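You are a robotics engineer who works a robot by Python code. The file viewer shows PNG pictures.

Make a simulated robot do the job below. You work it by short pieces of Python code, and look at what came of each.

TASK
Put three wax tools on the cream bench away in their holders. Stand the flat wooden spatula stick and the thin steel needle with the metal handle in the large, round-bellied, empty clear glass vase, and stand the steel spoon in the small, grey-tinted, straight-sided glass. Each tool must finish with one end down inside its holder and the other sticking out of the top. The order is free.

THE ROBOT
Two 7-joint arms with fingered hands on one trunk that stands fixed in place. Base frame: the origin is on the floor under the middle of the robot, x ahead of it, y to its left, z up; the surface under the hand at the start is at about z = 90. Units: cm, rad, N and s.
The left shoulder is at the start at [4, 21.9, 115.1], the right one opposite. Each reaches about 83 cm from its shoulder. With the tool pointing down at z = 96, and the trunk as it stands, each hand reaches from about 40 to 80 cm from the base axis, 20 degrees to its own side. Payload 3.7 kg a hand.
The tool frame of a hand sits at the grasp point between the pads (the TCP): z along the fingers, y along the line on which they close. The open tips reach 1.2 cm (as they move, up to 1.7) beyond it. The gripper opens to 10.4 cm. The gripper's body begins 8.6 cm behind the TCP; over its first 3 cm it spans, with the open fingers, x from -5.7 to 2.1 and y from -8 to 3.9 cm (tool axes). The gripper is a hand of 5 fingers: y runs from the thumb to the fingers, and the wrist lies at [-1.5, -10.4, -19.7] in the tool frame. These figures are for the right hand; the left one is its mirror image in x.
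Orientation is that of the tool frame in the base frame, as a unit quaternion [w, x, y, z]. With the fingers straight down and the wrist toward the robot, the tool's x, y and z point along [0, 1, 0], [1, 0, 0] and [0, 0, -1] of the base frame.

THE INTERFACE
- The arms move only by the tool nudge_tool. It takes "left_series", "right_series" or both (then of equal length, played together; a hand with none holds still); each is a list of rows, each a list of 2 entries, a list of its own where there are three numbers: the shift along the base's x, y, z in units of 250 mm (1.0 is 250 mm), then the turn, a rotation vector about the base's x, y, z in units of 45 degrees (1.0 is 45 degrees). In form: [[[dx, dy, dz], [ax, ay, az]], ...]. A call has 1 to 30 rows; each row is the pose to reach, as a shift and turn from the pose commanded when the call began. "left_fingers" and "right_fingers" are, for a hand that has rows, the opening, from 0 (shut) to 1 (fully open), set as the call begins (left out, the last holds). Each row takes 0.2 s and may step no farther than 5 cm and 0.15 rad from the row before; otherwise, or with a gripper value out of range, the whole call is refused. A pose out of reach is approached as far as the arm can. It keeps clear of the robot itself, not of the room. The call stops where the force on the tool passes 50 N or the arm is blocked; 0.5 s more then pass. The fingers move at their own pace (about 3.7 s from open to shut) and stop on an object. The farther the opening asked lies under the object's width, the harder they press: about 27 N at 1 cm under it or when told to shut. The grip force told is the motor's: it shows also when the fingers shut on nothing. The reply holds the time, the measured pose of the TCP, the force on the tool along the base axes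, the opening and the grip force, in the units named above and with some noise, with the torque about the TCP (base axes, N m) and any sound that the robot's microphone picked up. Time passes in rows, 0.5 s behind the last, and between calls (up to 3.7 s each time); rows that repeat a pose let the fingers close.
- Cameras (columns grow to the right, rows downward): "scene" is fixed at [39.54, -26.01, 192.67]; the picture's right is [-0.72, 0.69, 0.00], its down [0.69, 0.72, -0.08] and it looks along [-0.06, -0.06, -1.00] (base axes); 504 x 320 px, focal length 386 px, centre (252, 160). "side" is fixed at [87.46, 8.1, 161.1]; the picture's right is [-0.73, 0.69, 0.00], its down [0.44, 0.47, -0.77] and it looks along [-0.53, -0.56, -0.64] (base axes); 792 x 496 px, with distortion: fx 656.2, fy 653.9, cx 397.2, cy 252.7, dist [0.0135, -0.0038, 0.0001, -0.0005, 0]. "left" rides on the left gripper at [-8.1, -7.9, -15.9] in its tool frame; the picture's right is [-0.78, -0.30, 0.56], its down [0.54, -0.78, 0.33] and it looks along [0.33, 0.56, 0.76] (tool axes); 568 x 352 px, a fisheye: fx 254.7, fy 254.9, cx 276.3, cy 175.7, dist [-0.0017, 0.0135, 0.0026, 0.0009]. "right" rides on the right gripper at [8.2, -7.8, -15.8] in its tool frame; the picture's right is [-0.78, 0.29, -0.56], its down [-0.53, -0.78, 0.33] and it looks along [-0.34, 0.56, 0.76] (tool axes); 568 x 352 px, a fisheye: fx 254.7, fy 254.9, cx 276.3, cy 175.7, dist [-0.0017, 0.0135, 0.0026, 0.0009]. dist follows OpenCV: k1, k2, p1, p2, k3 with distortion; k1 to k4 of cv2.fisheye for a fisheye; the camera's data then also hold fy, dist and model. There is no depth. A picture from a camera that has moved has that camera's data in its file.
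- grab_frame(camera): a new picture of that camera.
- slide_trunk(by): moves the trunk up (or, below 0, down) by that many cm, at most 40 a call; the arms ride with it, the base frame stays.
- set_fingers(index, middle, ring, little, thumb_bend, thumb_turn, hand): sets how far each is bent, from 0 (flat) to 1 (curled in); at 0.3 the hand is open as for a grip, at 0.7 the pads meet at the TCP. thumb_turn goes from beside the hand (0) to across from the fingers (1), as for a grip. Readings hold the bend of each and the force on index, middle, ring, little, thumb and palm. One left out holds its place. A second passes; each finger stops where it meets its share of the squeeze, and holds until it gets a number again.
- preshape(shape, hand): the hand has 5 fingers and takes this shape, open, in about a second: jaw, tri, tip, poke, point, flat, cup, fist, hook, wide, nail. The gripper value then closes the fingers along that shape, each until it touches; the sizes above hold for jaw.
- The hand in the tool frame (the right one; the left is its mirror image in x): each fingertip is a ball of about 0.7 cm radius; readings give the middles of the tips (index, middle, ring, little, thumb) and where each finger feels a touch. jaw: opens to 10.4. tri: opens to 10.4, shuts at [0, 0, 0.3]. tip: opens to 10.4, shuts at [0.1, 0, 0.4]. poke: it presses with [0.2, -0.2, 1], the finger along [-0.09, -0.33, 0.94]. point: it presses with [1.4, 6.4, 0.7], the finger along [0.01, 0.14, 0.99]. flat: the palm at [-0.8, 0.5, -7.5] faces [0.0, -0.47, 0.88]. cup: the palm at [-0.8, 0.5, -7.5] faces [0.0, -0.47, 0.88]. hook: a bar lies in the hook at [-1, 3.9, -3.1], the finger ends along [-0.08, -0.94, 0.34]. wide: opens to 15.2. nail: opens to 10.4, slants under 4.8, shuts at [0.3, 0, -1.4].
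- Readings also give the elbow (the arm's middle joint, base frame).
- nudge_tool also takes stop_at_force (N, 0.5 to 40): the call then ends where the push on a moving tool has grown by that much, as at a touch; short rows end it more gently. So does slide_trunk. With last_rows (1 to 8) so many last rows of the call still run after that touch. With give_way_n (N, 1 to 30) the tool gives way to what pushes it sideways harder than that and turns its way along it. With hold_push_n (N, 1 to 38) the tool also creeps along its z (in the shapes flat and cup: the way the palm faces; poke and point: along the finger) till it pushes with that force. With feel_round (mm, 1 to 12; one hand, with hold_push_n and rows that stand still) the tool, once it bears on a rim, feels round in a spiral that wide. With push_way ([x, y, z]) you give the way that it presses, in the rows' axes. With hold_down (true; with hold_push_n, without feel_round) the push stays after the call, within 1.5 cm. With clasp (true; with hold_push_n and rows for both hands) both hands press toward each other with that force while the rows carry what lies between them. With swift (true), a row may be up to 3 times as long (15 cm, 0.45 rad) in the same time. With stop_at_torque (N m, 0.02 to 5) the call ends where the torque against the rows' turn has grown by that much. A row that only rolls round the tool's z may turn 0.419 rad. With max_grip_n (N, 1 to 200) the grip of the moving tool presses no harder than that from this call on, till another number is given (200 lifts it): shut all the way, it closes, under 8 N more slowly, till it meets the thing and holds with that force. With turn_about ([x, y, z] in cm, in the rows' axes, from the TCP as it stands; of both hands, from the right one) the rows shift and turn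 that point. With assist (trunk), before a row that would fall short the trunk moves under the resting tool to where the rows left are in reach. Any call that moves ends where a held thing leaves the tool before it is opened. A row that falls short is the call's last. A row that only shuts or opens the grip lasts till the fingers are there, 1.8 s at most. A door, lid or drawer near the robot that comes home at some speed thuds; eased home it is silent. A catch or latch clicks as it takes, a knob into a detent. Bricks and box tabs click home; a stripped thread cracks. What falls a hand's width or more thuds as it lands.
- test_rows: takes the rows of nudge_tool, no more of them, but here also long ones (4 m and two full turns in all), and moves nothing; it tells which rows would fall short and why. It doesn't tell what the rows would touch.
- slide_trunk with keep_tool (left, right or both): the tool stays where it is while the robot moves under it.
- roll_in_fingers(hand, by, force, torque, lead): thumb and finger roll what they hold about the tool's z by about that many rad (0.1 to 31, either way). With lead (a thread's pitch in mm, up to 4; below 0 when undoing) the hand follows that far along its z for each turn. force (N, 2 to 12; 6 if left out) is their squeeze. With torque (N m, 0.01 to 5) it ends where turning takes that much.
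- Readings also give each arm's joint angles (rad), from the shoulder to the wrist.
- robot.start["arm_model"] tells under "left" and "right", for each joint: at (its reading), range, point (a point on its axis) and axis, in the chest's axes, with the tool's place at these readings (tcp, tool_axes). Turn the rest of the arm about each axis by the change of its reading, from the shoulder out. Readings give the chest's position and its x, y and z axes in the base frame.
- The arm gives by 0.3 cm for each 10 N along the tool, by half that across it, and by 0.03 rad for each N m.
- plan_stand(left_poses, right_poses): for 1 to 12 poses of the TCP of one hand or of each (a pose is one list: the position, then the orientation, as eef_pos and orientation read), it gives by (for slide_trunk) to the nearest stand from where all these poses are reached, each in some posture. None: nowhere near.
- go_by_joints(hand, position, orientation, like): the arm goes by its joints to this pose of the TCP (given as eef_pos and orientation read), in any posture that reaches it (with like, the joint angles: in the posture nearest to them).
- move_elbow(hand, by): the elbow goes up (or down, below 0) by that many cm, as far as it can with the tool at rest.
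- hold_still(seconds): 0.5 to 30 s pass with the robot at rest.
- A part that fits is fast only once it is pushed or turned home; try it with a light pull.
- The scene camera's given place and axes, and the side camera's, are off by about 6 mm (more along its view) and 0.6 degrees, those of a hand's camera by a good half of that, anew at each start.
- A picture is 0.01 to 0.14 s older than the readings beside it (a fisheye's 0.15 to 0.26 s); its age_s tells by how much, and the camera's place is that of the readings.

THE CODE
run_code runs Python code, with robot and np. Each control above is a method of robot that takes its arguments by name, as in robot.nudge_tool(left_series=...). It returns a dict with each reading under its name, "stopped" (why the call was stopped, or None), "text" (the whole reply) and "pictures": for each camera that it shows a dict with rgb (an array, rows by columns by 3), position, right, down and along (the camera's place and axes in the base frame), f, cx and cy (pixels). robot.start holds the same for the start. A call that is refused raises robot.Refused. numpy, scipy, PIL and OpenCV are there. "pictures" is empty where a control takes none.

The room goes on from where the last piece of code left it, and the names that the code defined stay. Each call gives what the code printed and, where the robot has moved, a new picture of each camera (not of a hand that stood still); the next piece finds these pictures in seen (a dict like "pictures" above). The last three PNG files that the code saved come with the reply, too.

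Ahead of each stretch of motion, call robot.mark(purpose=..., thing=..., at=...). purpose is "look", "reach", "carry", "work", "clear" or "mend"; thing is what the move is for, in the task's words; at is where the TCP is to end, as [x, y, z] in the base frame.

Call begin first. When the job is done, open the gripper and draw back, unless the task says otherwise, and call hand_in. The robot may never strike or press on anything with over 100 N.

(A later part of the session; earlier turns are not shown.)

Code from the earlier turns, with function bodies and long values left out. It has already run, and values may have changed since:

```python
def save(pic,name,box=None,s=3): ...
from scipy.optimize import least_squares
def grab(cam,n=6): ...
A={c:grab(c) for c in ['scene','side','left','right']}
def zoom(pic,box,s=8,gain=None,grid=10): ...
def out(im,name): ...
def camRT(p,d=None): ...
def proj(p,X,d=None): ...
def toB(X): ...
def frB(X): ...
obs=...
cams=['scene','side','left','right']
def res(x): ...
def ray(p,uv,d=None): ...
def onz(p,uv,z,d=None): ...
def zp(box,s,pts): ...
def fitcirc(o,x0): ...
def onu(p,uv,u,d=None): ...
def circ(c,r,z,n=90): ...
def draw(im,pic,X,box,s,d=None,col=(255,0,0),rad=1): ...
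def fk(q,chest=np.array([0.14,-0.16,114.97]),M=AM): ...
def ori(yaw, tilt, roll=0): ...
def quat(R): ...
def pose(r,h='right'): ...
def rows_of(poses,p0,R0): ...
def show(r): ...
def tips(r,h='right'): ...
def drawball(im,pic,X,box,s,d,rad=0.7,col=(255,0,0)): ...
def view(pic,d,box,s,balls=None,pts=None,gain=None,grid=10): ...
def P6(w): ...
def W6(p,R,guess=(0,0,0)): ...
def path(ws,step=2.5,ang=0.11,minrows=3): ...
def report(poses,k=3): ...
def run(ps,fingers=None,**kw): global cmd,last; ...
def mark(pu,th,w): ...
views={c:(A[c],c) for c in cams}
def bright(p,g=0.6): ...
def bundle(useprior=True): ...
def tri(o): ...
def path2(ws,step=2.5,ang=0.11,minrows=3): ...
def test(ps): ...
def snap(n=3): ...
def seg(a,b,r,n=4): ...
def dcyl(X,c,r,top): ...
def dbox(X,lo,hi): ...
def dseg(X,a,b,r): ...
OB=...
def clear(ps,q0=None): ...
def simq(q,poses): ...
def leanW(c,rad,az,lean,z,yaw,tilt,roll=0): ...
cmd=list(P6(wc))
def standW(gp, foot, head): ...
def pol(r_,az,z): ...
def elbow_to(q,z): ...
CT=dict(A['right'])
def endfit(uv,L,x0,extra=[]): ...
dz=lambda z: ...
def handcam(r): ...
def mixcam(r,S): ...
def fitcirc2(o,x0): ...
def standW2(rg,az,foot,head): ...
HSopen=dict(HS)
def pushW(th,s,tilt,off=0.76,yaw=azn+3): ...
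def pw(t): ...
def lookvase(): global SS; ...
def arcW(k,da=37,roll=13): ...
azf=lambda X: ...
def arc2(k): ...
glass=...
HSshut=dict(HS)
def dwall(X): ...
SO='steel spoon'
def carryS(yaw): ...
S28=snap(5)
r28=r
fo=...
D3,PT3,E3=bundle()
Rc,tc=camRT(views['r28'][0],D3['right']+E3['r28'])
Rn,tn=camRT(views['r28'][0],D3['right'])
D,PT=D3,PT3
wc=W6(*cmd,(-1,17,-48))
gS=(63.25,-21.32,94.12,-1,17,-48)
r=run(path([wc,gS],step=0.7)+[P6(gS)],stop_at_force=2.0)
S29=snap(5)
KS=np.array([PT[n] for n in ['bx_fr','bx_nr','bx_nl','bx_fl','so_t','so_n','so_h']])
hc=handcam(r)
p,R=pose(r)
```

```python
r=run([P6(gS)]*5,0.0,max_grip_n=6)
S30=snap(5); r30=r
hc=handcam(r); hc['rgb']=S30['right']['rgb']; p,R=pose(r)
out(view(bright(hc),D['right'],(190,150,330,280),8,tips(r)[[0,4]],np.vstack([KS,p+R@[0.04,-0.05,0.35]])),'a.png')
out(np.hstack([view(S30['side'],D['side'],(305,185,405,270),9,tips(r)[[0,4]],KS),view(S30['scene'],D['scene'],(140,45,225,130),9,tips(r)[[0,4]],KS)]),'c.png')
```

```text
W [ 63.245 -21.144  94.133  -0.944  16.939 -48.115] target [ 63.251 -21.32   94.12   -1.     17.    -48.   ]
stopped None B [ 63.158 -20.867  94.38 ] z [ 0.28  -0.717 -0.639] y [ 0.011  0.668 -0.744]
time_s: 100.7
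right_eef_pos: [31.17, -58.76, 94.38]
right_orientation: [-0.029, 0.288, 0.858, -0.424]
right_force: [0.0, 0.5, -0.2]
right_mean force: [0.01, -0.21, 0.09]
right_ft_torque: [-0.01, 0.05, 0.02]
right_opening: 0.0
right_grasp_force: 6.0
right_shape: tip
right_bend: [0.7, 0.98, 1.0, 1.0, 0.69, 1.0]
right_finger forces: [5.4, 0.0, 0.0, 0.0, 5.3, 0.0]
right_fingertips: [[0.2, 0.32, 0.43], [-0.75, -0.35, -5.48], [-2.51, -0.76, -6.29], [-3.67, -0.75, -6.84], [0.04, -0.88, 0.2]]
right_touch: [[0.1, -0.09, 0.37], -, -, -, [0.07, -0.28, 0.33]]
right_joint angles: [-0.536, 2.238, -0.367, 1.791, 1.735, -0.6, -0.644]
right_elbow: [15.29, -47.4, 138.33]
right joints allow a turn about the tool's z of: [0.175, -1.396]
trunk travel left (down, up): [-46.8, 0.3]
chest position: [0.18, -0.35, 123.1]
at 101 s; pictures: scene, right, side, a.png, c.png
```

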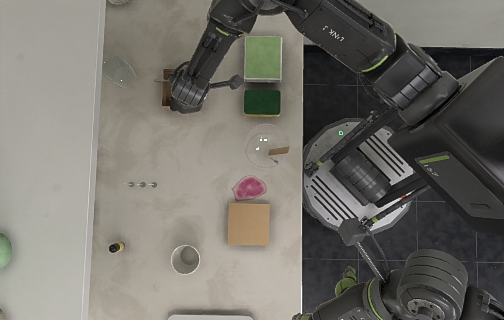

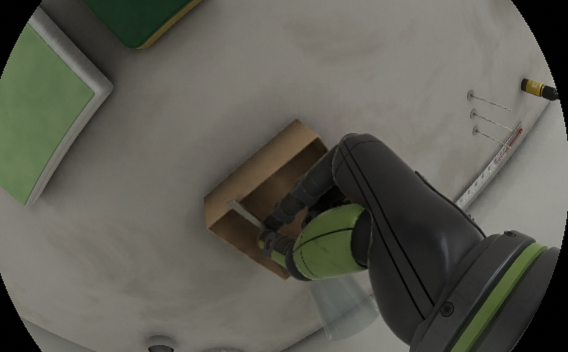

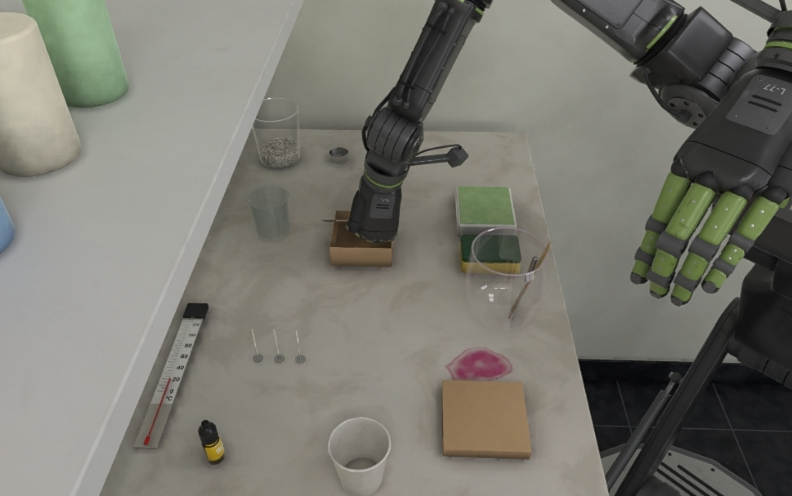

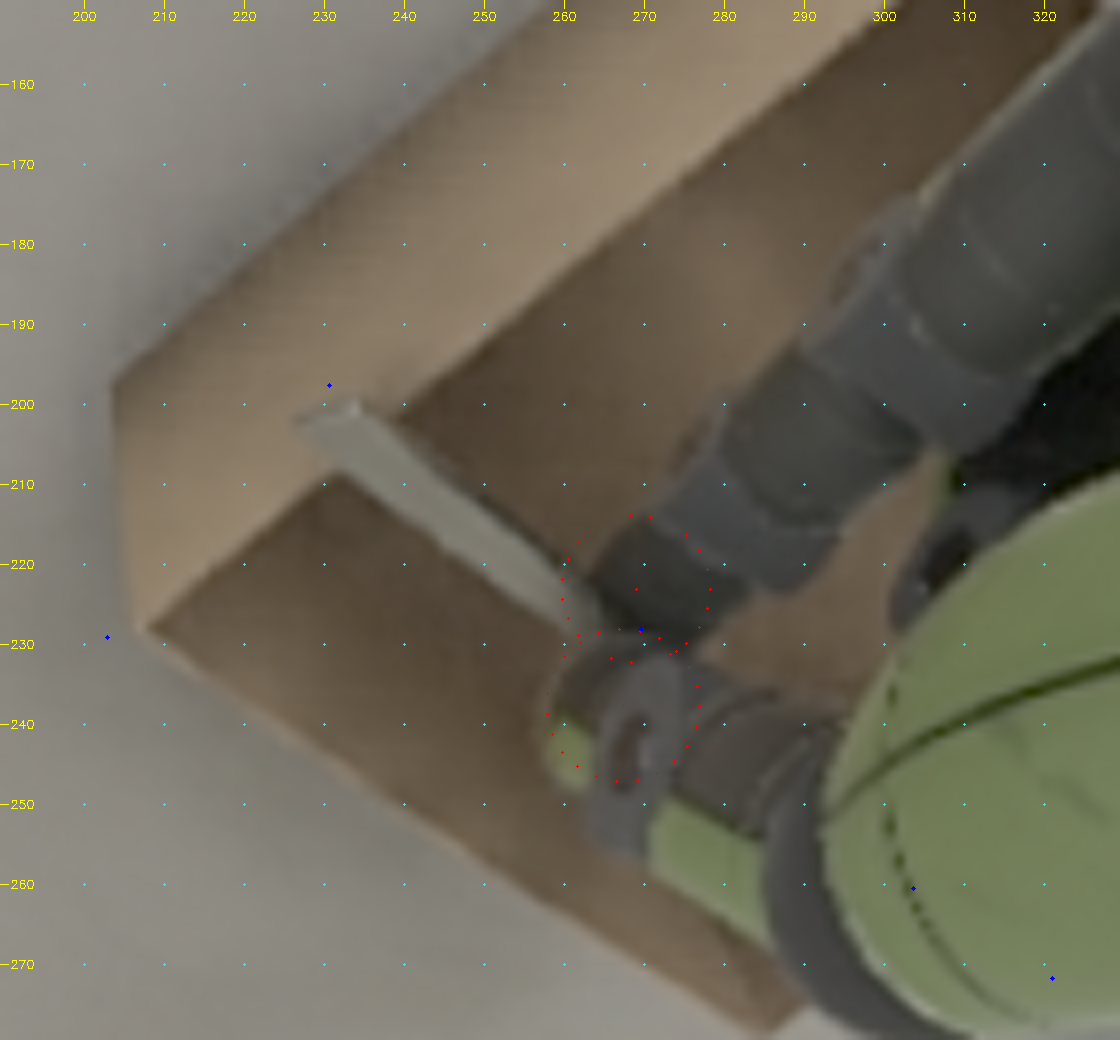

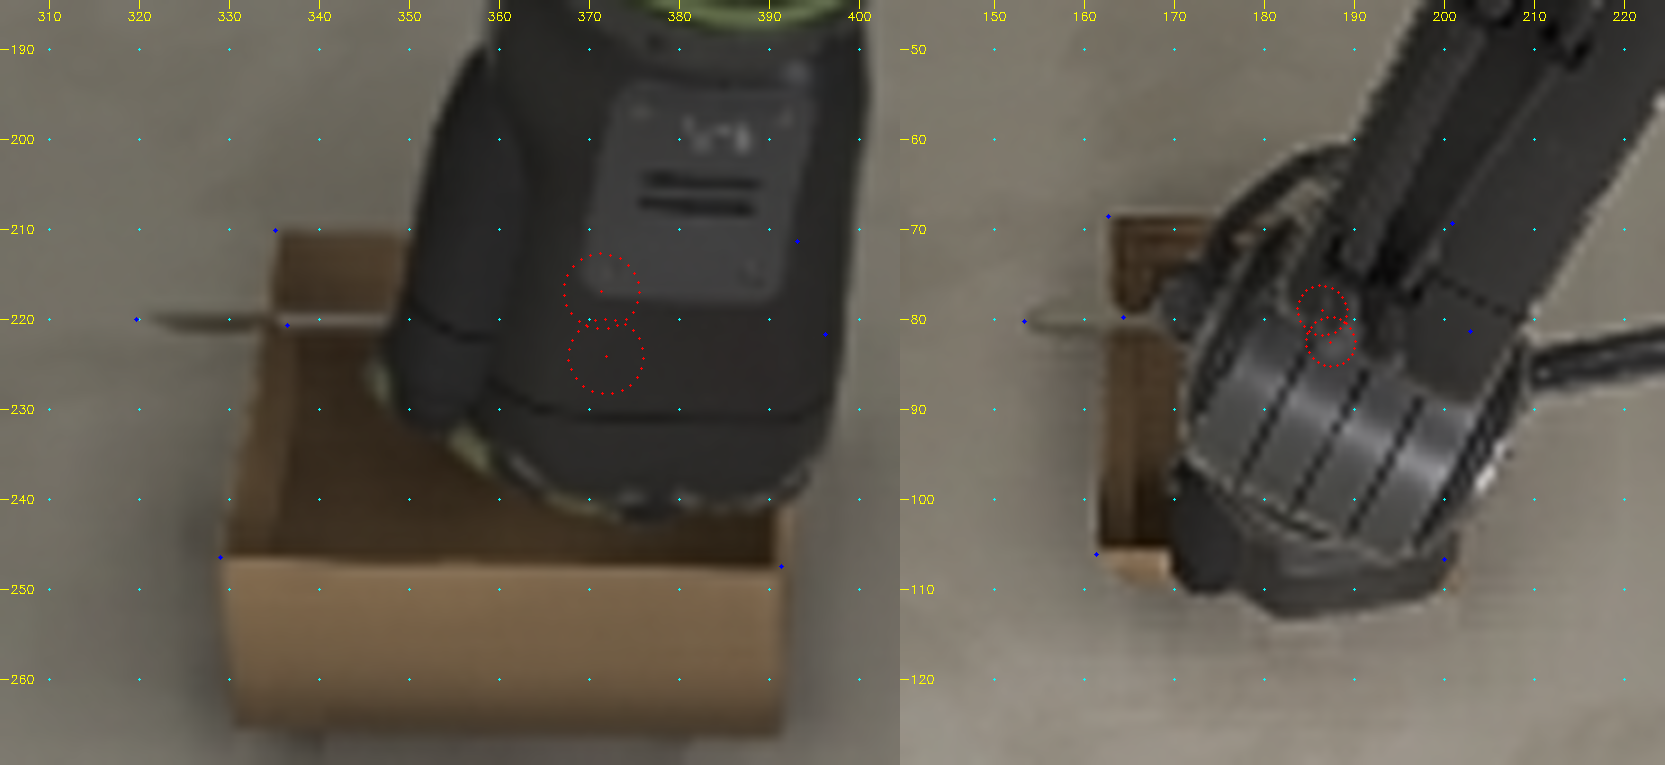

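```python
GP=np.array([0.08,-0.2,0.35]); END=R.T@(frB((72.0,-21.4,94.25))-p); print(END,np.linalg.norm(END-GP))
glass=fitcirc2([(A['side'],D['side'],zp((235,170),8,[(98,238),(280,124),(429,195),(240,313),(150,160),(380,265),(135,290)]),.5),
 (A['scene'],D['scene'],zp((95,45),7,[(150,71),(66,115),(50,180),(238,165),(200,232),(200,90)]),.5),
 (views['r28'][0],D['right']+E3['r28'],zp((280,265),9,[(325,600),(420,616),(540,578),(660,505),(740,425),(757,375),(530,385)]),.8)],glass)
GC=toB(glass[:3])[:2]
HS=dict(HSshut); OB['glass']=lambda X:np.hypot(np.hypot(X[0]-GC[0],X[1]-GC[1])-3.25,max(X[2]-97.45,0))-0.2
def plan(head):
    hp=np.array([np.cos(np.radians(head)),np.sin(np.radians(head))]); L=np.linalg.norm(END-GP)
    wf=standW(np.r_[GC+1.7*hp,91.0+np.sqrt(L*L-3.1**2)],np.r_[GC-1.4*hp,91.0],head)
    wf=W6(*P6(wf),(head-180,-50,0))
    wa=wf+np.r_[0.8*hp,8.0,0,0,0]
    return wf,wa,path([gS,(62.4,-21.1,97.8,-5,17,-45),(61.5,-21,103.5,wf[3]*0.55,-10,-20),(70.5,-21.5,107.6,wf[3]*0.92,-44,0),wa],ang=0.11,step=2.3)
for head in (70,58,45):
    wf,wa,p2=plan(head); print(head,wf,len(p2))
    clear(p2+path([wa,wf]))
    print('spoon',min((round(min(OB[o](toB(p_+R_@END)) for o in ['glass','box']),1),i) for i,(p_,R_) in enumerate(p2) if i>2))
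    test((p2+[P6(wf)])[-30:])
```

```text
[-8.357 -0.162  2.938] 8.825273945549656
[ 80.687 -23.684  97.63 ] 3.416624231587357 [ 0.7  0.6 -1.2 -1.1  0.9  0.5 -0.6 -0.2 -0.1 -0.4  0.6  1.2  0.8 -0.5 -0.8 -0.7 -0.3 -0.3  0.2  0. ]
70 [  81.454  -22.168   99.196 -110.158  -52.385   -0.205] 31
{'box': (1.0, 'curl', 0), 'bench': (3.8, 'index', 0), 'shelf': (3.7, 'cam', 28), 'glass': (0.8, 'curl', 36)}
 qmin [-0.497  1.686 -2.275  1.114  1.764 -0.852 -0.703] qmax [ 1.857  2.245 -0.384  1.817  2.811 -0.246  0.159] elbow end [ 38.74  -37.043 121.15 ]
spoon (np.float64(1.6), 28)
every row is in reach
right fingertips at the last pose, as now bent (base frame): [[43.8, -72.5, 99.4], [38.8, -74.2, 102.2], [37.1, -74.6, 101.4], [36.1, -75.1, 100.8], [43.0, -71.5, 99.4]]
58 [  81.753  -22.36    99.196 -122.158  -52.385   -0.205] 32
{'box': (1.0, 'curl', 0), 'bench': (3.9, 'index', 0), 'shelf': (3.8, 'cam', 29), 'brk': (5.9, 'cam', 31), 'glass': (0.8, 'curl', 37)}
 qmin [-0.496  1.705 -1.304  1.303  1.765 -0.837 -0.702] qmax [ 0.687  2.245 -0.385  1.817  2.806  0.054  0.413] elbow end [ 39.258 -36.565 125.148]
spoon (np.float64(1.6), 29)
every row is in reach
right fingertips at the last pose, as now bent (base frame): [[43.8, -72.9, 99.4], [38.5, -73.6, 102.2], [36.9, -73.6, 101.4], [35.8, -73.8, 100.8], [43.2, -71.8, 99.4]]
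45 [  82.023  -22.633   99.196 -135.158  -52.385   -0.205] 34
{'box': (1.0, 'curl', 0), 'bench': (3.8, 'index', 0), 'shelf': (3.8, 'cam', 31), 'brk': (4.2, 'cam', 33), 'glass': (0.8, 'curl', 39)}
 qmin [-0.496  1.979 -1.126  1.439  1.764 -0.825 -0.702] qmax [ 0.312  2.317 -0.385  1.933  2.812  0.412  0.94 ] elbow end [ 43.582 -29.447 132.414]
spoon (np.float64(1.6), 31)
every row is in reach
right fingertips at the last pose, as now bent (base frame): [[43.7, -73.4, 99.4], [38.5, -72.8, 102.2], [36.8, -72.4, 101.4], [35.7, -72.4, 100.8], [43.4, -72.1, 99.4]]
at 101 s; pictures: scene, side
```

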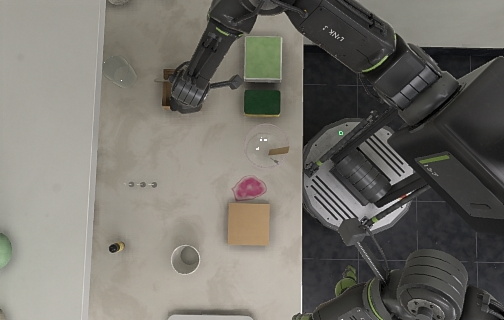

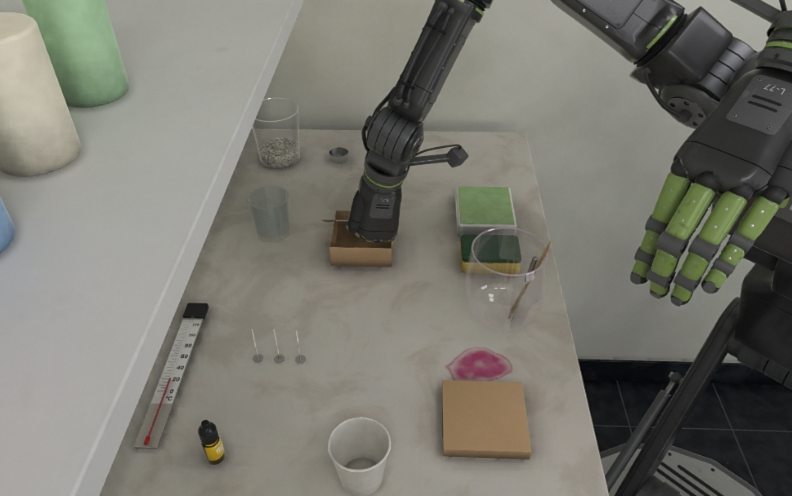

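```python
head=62
wf,wa,p2=plan(head)
mark('carry',SO,wf)
r=run(p2[:23])
S31=snap(4); r31=r; p,R=pose(r); XX=np.array([p+R@GP,p+R@END]); print(toB(XX),toB(r['right_elbow']))
out(np.hstack([view(S31['side'],D['side'],(280,110,400,230),7,tips(r)[[0,4]],XX),view(S31['scene'],D['scene'],(100,15,220,135),7,tips(r)[[0,4]],XX)]),'c.png')
```

```text
W [ 66.675 -21.258 107.013 -98.969 -35.47   -2.881] target [ 66.71  -21.365 107.025 -98.891 -35.558  -2.863]
stopped None B [ 66.653 -21.494 107.31 ] z [ 0.05   0.58  -0.813] y [ 0.987 -0.156 -0.05 ]
time_s: 105.8
right_eef_pos: [33.26, -61.63, 107.31]
right_orientation: [-0.12, 0.905, 0.297, 0.281]
right_force: [0.0, -0.1, 0.1]
right_ft_torque: [-0.02, -0.01, -0.02]
right_opening: 0.0
right_grasp_force: 6.5
right_shape: tip
right_bend: [0.7, 1.0, 1.0, 1.0, 0.69, 1.0]
right_finger forces: [5.3, 0.0, 0.0, 0.1, 5.3, 0.1]
right_fingertips: [[0.2, 0.32, 0.43], [-0.84, -0.23, -5.86], [-2.48, -0.48, -6.57], [-3.72, -0.65, -7.05], [0.04, -0.88, 0.2]]
right_touch: [[0.07, -0.1, 0.28], -, -, -, [0.2, -0.28, 0.27]]
right_joint angles: [0.7, 2.178, -1.234, 1.78, 2.414, -0.302, 0.368]
right_elbow: [-5.97, -49.25, 136.11]
right joints allow a turn about the tool's z of: [2.618, -1.745]
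trunk travel left (down, up): [-46.8, 0.3]
chest position: [0.06, -0.36, 122.89]
[[ 66.485 -21.196 107.082]
 [ 65.338 -26.451 100.085]] [ 29.76  -39.693 136.11 ]
at 106 s; pictures: scene, right, side, c.png
```

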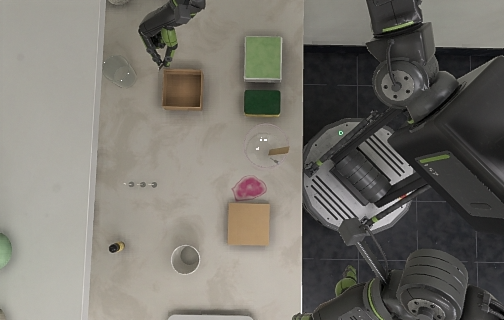

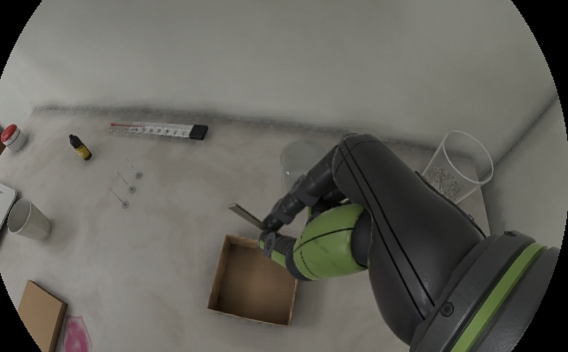

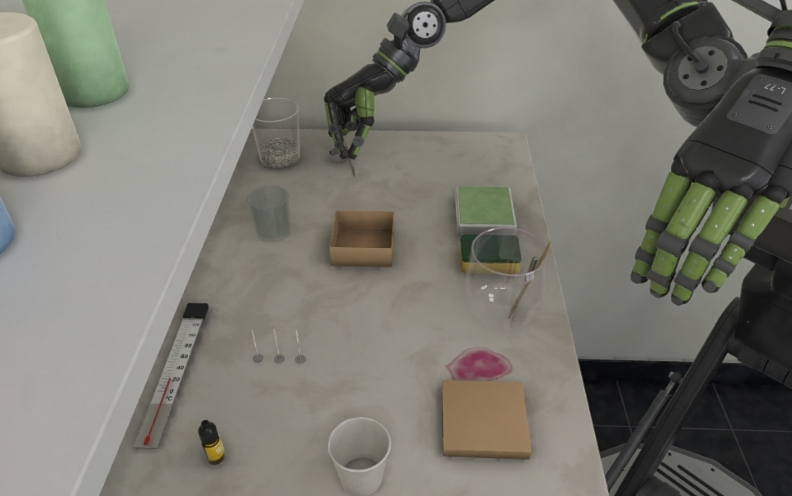

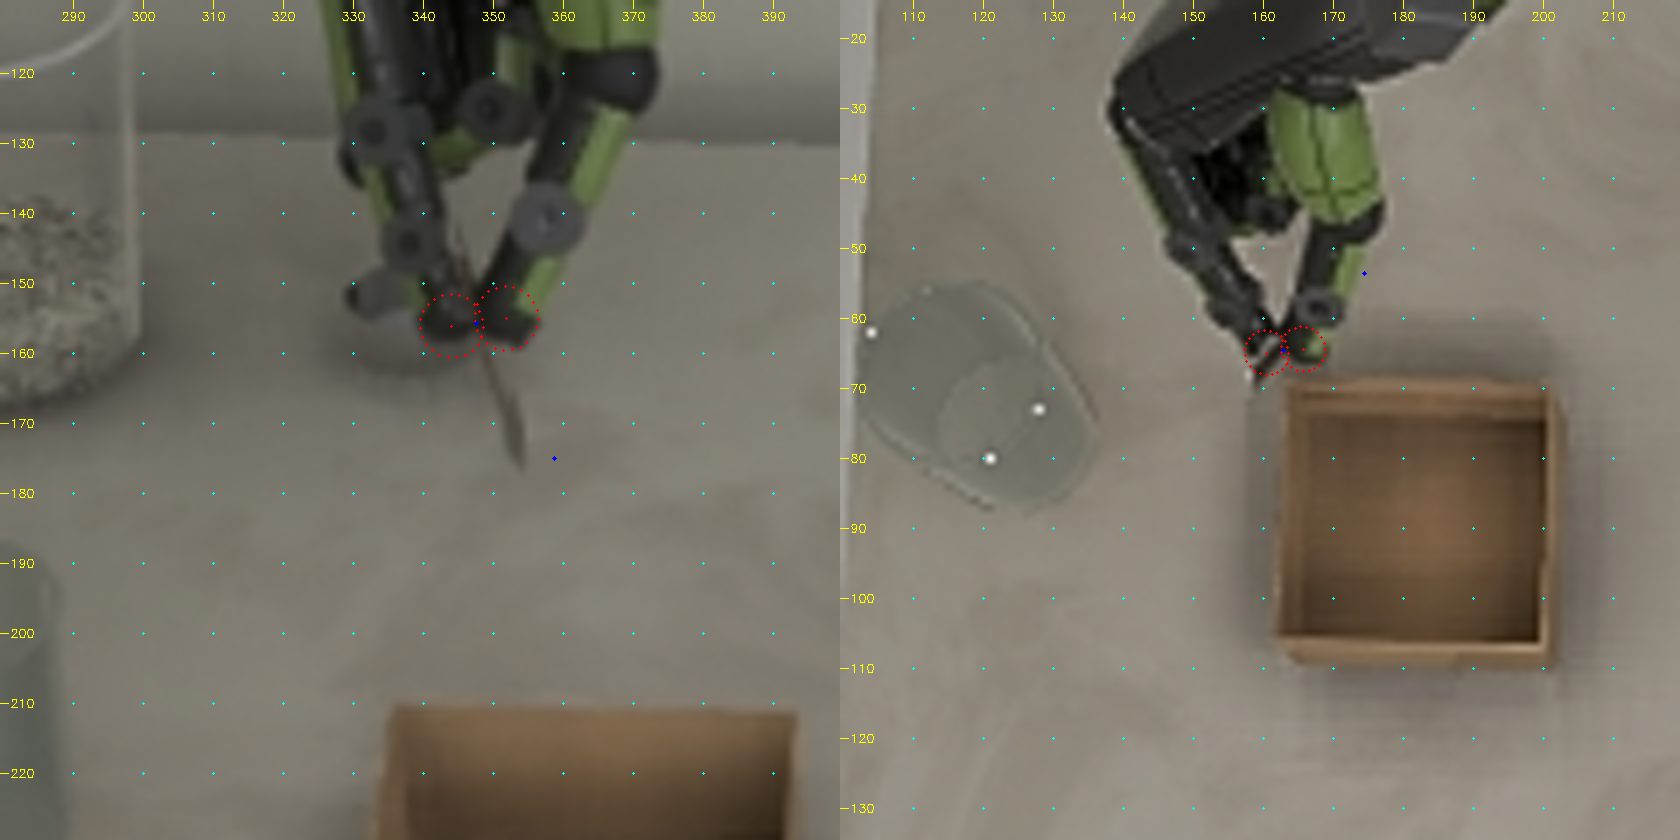

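```python
def f(s):
    s=s/np.linalg.norm(s)
    return np.r_[(proj(S31['side'],p+R@(GP+8.8*s),D['side'])[0]-(354.3,176.5))/0.7,(proj(CT,GP-4.2*s,D['right'])[0]-(232.5,205.5))/2]
s=least_squares(f,END-GP); sv=s.x/np.linalg.norm(s.x); END=GP+8.8*sv; print(END,s.fun)
wf,wa,_=plan(head); wc=W6(*cmd,(-99,-35,-3)); print(wf)
ps=path([wc,(74.5,-21.4,107.9,wf[3]+5,wf[4]+4,wf[5]*0.7),wa],step=2.2,ang=0.1)
clear(ps+path([wa,wf]))
print('spoon',[round(OB['glass'](toB(p_+R_@END)),1) for p_,R_ in ps])
mark('carry',SO,wf)
r=run(ps)
S32=snap(4); r32=r; p,R=pose(r); XX=np.array([p+R@GP,p+R@END]); print(toB(XX),toB(r['right_elbow']))
out(np.hstack([view(S32['side'],D['side'],(210,130,330,250),7,tips(r)[[0,4]],XX),view(S32['scene'],D['scene'],(70,25,154,109),10,tips(r)[[0,4]],XX)]),'c.png')
```

```text
[-8.188  0.596  3.257] [-0.371  0.242 -1.049 -1.289]
[  81.645  -22.299   99.156 -121.537  -49.952   -4.217]
{'shelf': (2.5, 'cam', 6), 'brk': (4.7, 'cam', 9), 'glass': (1.0, 'curl', 15)}
 qmin [ 0.124  1.725 -1.24   1.266  2.425 -0.289  0.382] qmax [ 0.702  2.161 -0.778  1.755  2.558 -0.04   0.712] elbow end [ 39.998 -35.72  126.465]
spoon [np.float64(11.1), np.float64(10.1), np.float64(8.5), np.float64(6.9), np.float64(5.1), np.float64(3.5), np.float64(2.2), np.float64(2.0), np.float64(2.6), np.float64(2.9)]
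W [  81.921  -21.417  107.219 -121.596  -49.543   -4.286] target [  82.022  -21.593  107.156 -121.537  -49.952   -4.217]
stopped None B [ 81.777 -21.683 107.45 ] z [ 0.357  0.674 -0.647] y [ 0.849 -0.522 -0.075]
time_s: 108.8
right_eef_pos: [44.05, -72.23, 107.45]
right_orientation: [-0.087, 0.902, 0.1, 0.411]
right_force: [-0.2, 0.0, -0.1]
right_ft_torque: [0.02, 0.0, 0.03]
right_opening: 0.0
right_grasp_force: 5.5
right_shape: tip
right_bend: [0.7, 1.0, 1.0, 1.0, 0.69, 1.0]
right_finger forces: [5.6, 0.0, 0.0, 0.0, 5.7, 0.1]
right_fingertips: [[0.2, 0.32, 0.43], [-0.84, -0.23, -5.86], [-2.54, -0.46, -6.61], [-3.72, -0.65, -7.05], [0.04, -0.88, 0.2]]
right_touch: [[0.16, -0.07, 0.27], -, -, -, [0.16, -0.29, 0.3]]
right_joint angles: [0.143, 1.927, -0.784, 1.358, 2.328, -0.105, 0.927]
right_elbow: [4.09, -52.07, 132.62]
right joints allow a turn about the tool's z of: [1.396, -0.175]
trunk travel left (down, up): [-46.8, 0.3]
chest position: [0.17, -0.33, 122.99]
[[ 81.763 -21.301 107.299]
 [ 80.268 -24.083  99.085]] [ 38.975 -34.77  132.62 ]
at 109 s; pictures: scene, right, side, c.png
```

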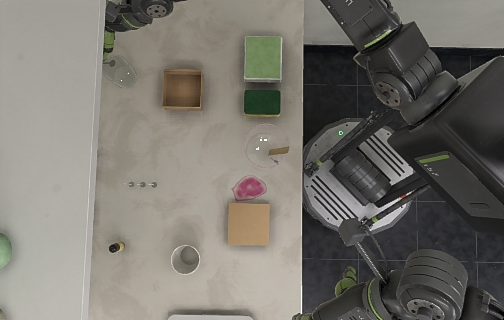

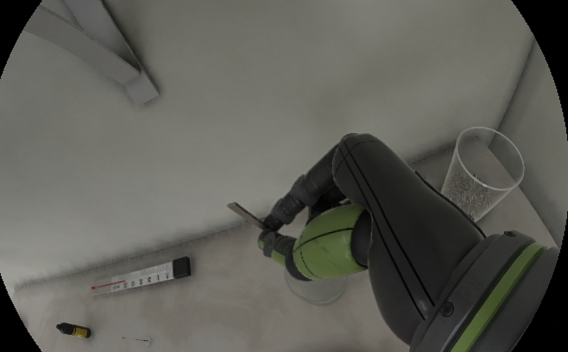

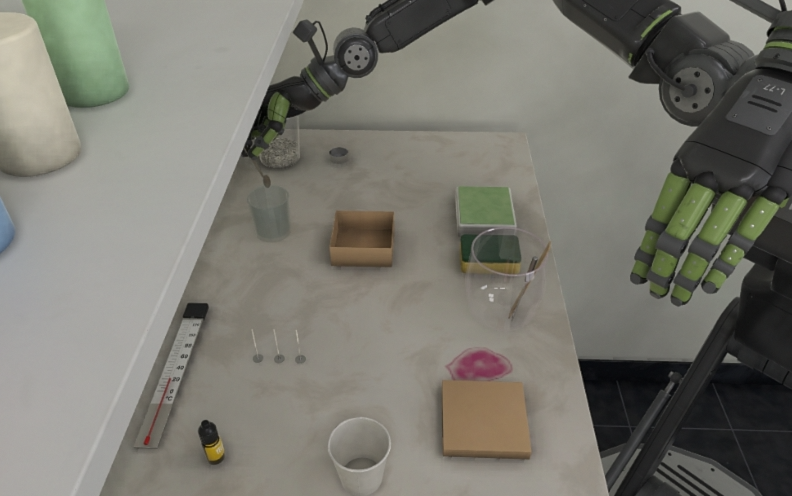

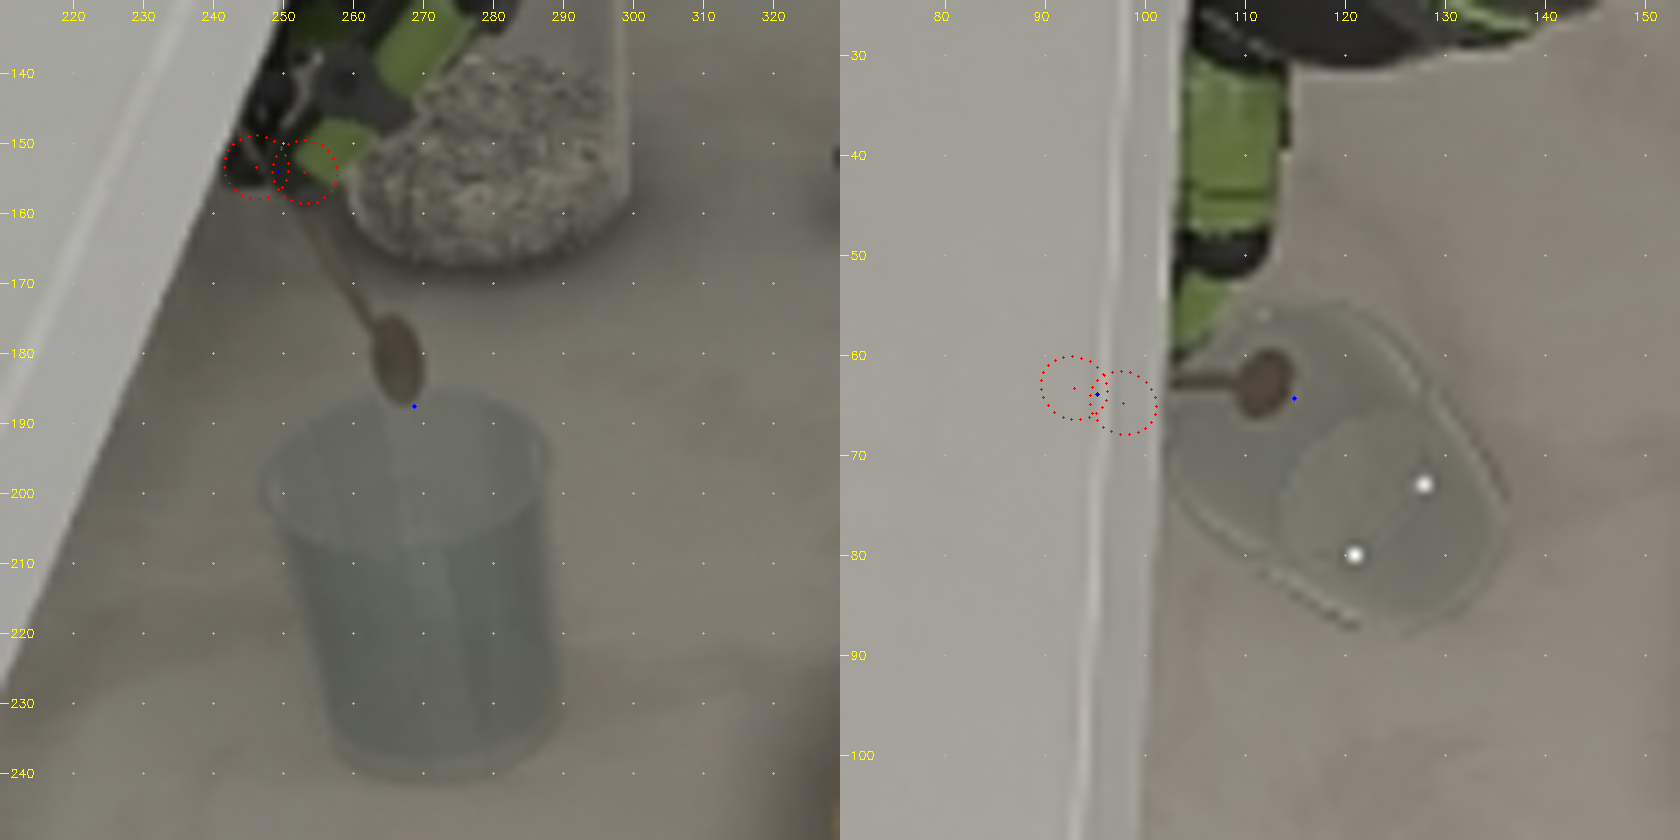

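```python
wf=wf+[0,0.15,0,0,0,0]
r=run(path([wa,wf+dz(0.7)],step=1.6))
if not r['stopped']:
    r=run([P6(wf+dz(z)) for z in np.arange(0.57,-0.7,-0.13)],stop_at_force=1.2)
S33=snap(4); r33=r; p,R=pose(r); XX=np.array([p+R@GP,p+R@END]); print(toB(XX),toB(r['right_elbow']))
out(np.hstack([view(S33['side'],D['side'],(210,130,330,250),7,tips(r)[[0,4]],XX),view(S33['scene'],D['scene'],(70,25,154,109),10,tips(r)[[0,4]],XX)]),'c.png')
out(view(bright(S33['right']),D['right'],(200,160,370,320),6),'a.png')
```

```text
W [  81.579  -21.867   99.952 -121.476  -49.98    -4.442] target [  81.647  -22.149   99.856 -121.537  -49.952   -4.217]
stopped None B [ 81.435 -22.136 100.18 ] z [ 0.357  0.679 -0.641] y [ 0.85  -0.521 -0.077]
time_s: 110.6
right_eef_pos: [43.49, -72.32, 100.18]
right_orientation: [-0.089, 0.9, 0.1, 0.414]
right_force: [0.4, -0.7, -0.2]
right_ft_torque: [0.0, 0.0, -0.01]
right_opening: 0.0
right_grasp_force: 5.9
right_shape: tip
right_bend: [0.7, 1.0, 1.0, 1.0, 0.69, 1.0]
right_finger forces: [5.6, 0.1, 0.0, 0.0, 5.7, 0.0]
right_fingertips: [[0.2, 0.32, 0.43], [-0.84, -0.23, -5.86], [-2.54, -0.46, -6.61], [-3.72, -0.65, -7.05], [0.04, -0.88, 0.2]]
right_touch: [[0.1, -0.16, 0.37], -, -, -, [0.11, -0.3, 0.32]]
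right_joint angles: [0.258, 1.763, -0.923, 1.309, 2.285, -0.026, 0.857]
right_elbow: [4.12, -53.38, 127.81]
right joints allow a turn about the tool's z of: [1.396, 0.0]
trunk travel left (down, up): [-46.8, 0.3]
chest position: [0.17, -0.34, 122.99]
W [  81.483  -22.056   98.772 -121.476  -49.98    -4.442] target [  81.647  -22.149   98.556 -121.537  -49.952   -4.217]
stopped None B [ 81.339 -22.325  99.   ] z [ 0.357  0.679 -0.641] y [ 0.85  -0.521 -0.077]
time_s: 113.1
right_eef_pos: [43.29, -72.39, 99.0]
right_orientation: [-0.089, 0.9, 0.1, 0.414]
right_force: [0.4, 1.0, 1.3]
right_ft_torque: [0.04, -0.01, -0.02]
right_opening: 0.0
right_grasp_force: 6.5
right_shape: tip
right_bend: [0.7, 1.0, 1.0, 1.0, 0.68, 1.0]
right_finger forces: [5.8, 0.0, 0.0, 0.1, 5.7, 0.1]
right_fingertips: [[0.2, 0.32, 0.43], [-0.84, -0.23, -5.86], [-2.54, -0.46, -6.61], [-3.72, -0.65, -7.05], [0.04, -0.88, 0.2]]
right_touch: [[0.07, -0.1, 0.32], -, -, -, [0.13, -0.25, 0.21]]
right_joint angles: [0.3, 1.73, -0.963, 1.292, 2.278, -0.019, 0.838]
right_elbow: [3.77, -53.52, 126.41]
right joints allow a turn about the tool's z of: [0.0, 0.0]
trunk travel left (down, up): [-46.8, 0.3]
chest position: [0.17, -0.31, 122.99]
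[[ 81.325 -21.942  98.852]
 [ 79.847 -24.66   90.614]] [ 39.747 -36.039 126.41 ]
at 113 s; pictures: scene, right, side, c.png, a.png
```

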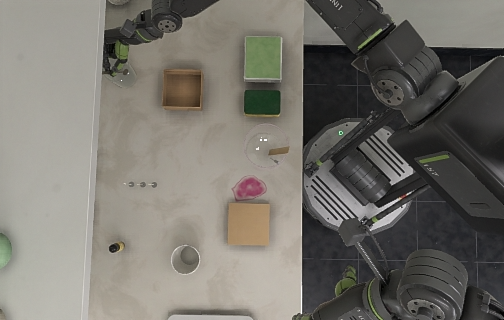

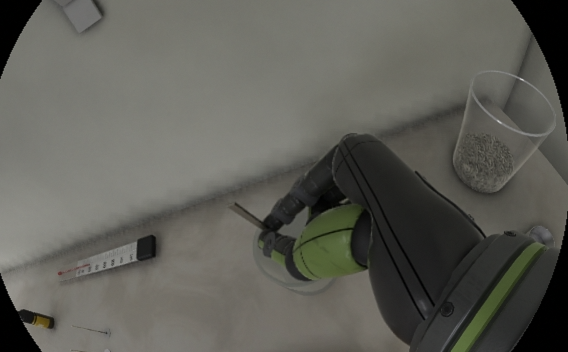

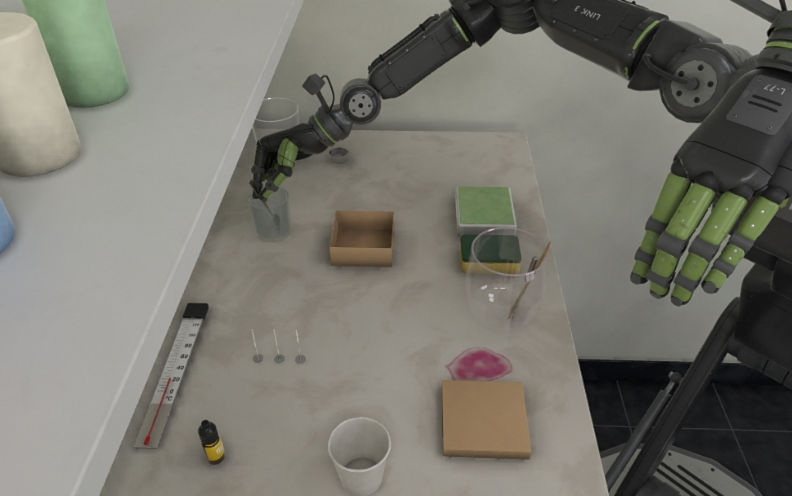

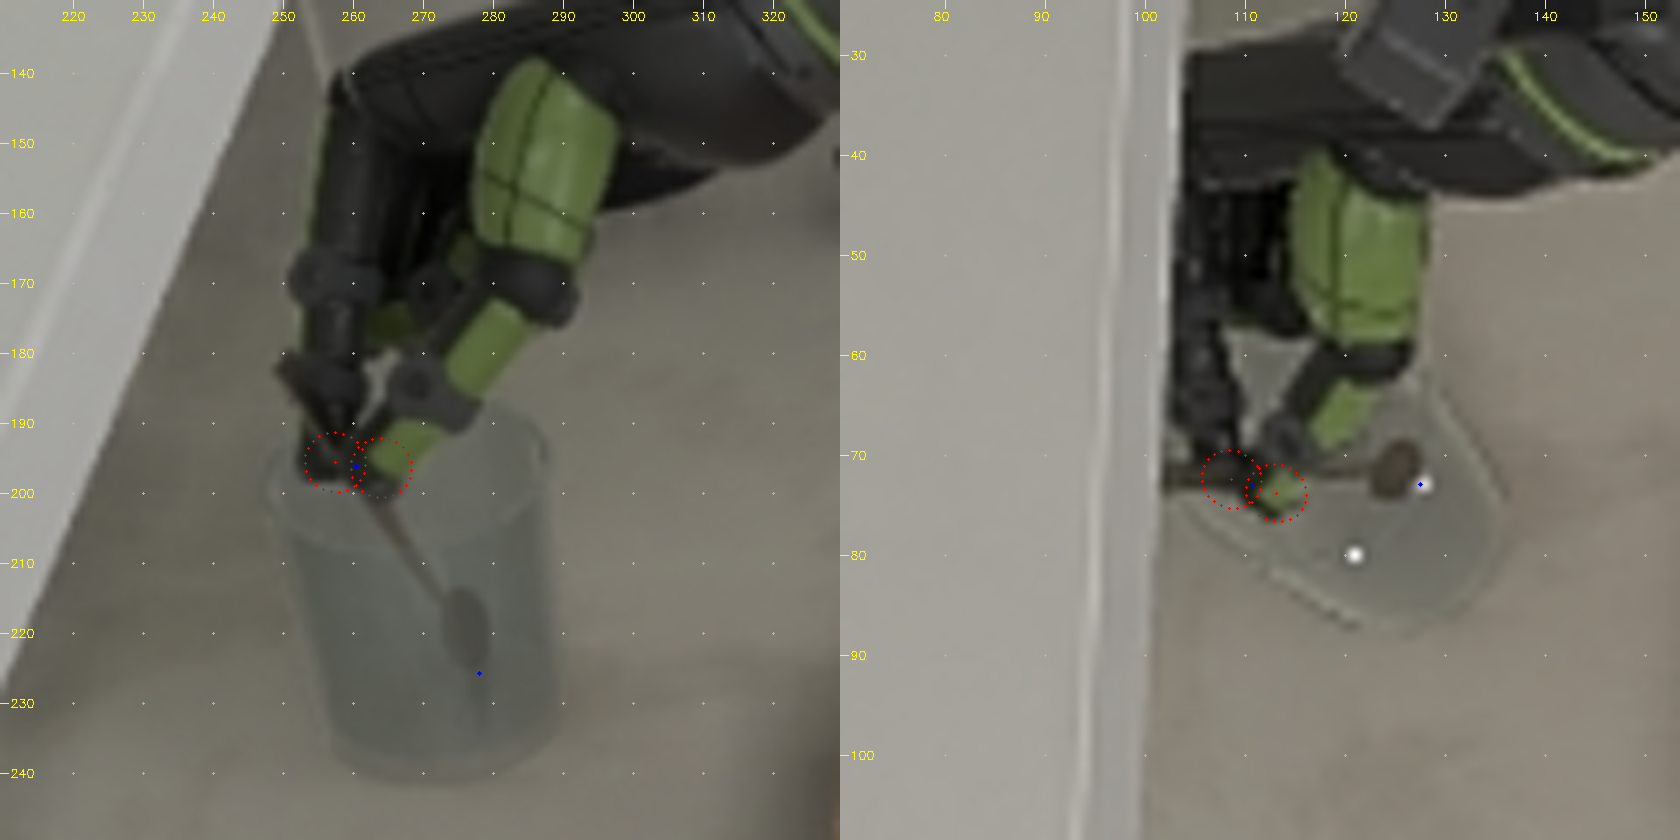

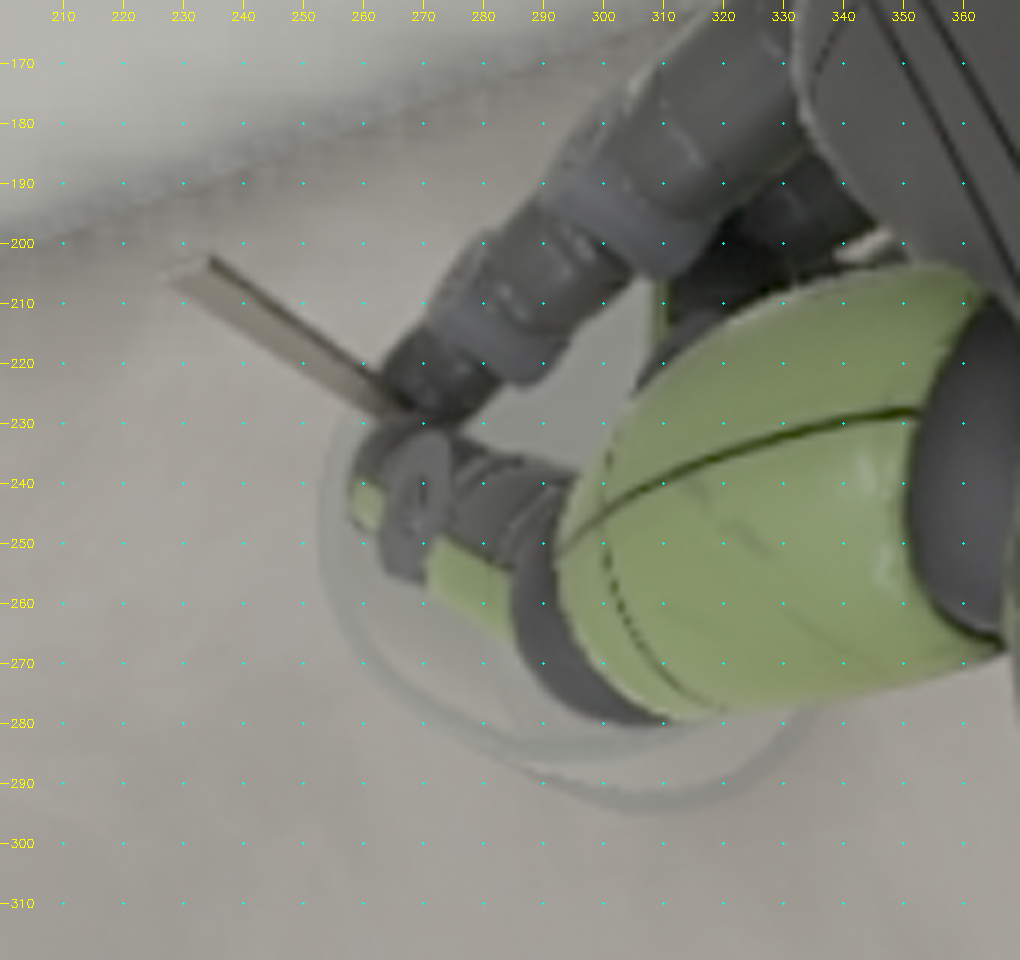

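```python
HS=dict(HSopen)
wc=W6(*cmd,(-121,-50,-4)); hp=np.r_[np.cos(np.radians(62)),np.sin(np.radians(62)),0,0,0,0]
we=(64,-24,109,-105,-42,-3)
ps=[P6(wc),P6(wc+dz(0.1)),P6(wc+dz(0.4)-0.2*hp)]+path([wc+dz(0.4)-0.2*hp,wc+dz(3.5)-2.6*hp,(74,-25.5,106,-116,-47,-4),we],step=2.2,ang=0.1)
clear(ps); t=robot.test_rows(right_series=rows_of(ps,*cmd))['text']; print(t); assert 'every row' in t
mark('clear',SO,we)
r=run(ps,1.0)
S34={c:grab(c,6) for c in cams}; r34=r
out(np.hstack([view(S34['side'],D['side'],(210,130,330,250),7),view(S34['scene'],D['scene'],(70,25,154,109),10)]),'c.png')
out(np.hstack([view(S34['side'],D['side'],(450,215,570,335),7),view(S34['left'],D['left'],(484,195,568,279),10)]),'b.png')
out(view(bright(S34['right']),D['right'],(200,80,380,260),5),'a.png')
```

```text
{'glass': (0.4, 'curl', 0), 'shelf': (5.3, 'cam', 8)}
 qmin [ 0.376  1.706 -1.409  1.261  2.274 -0.316  0.456] qmax [ 0.962  2.283 -1.016  1.856  2.383 -0.041  0.815] elbow end [ 24.349 -42.011 134.281]
every row is in reach
right fingertips at the last pose, as now bent (base frame): [[30.0, -61.8, 109.1], [25.5, -64.0, 113.2], [23.9, -64.6, 112.6], [22.8, -65.1, 112.1], [29.1, -60.8, 109.2]]
W [  63.902  -23.78   109.161 -105.093  -41.968   -3.172] target [  64.001  -24.     109.    -105.     -42.      -3.   ]
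stopped None B [ 63.847 -24.043 109.43 ] z [ 0.134  0.656 -0.742] y [ 0.964 -0.26  -0.055]
time_s: 118.1
right_eef_pos: [29.47, -61.53, 109.43]
right_orientation: [-0.121, 0.902, 0.241, 0.338]
right_force: [0.5, -0.4, 0.4]
right_ft_torque: [-0.01, 0.04, 0.06]
right_opening: 10.22
right_grasp_force: 0.1
right_shape: tip
right_bend: [0.31, 0.93, 0.95, 0.96, 0.33, 0.97]
right_finger forces: [0.1, 0.1, 0.0, 0.0, 0.0, 0.0]
right_fingertips: [[0.1, 5.73, 0.32], [-0.85, -0.21, -4.74], [-2.53, -0.71, -5.65], [-3.66, -0.78, -6.25], [0.04, -5.97, 0.25]]
right_joint angles: [0.934, 2.295, -1.395, 1.876, 2.363, -0.298, 0.463]
right_elbow: [-11.65, -47.1, 135.2]
right joints allow a turn about the tool's z of: [2.793, -2.443]
trunk travel left (down, up): [-46.8, 0.3]
chest position: [0.16, -0.31, 123.13]
at 118 s; pictures: scene, right, side, c.png, b.png, a.png
```

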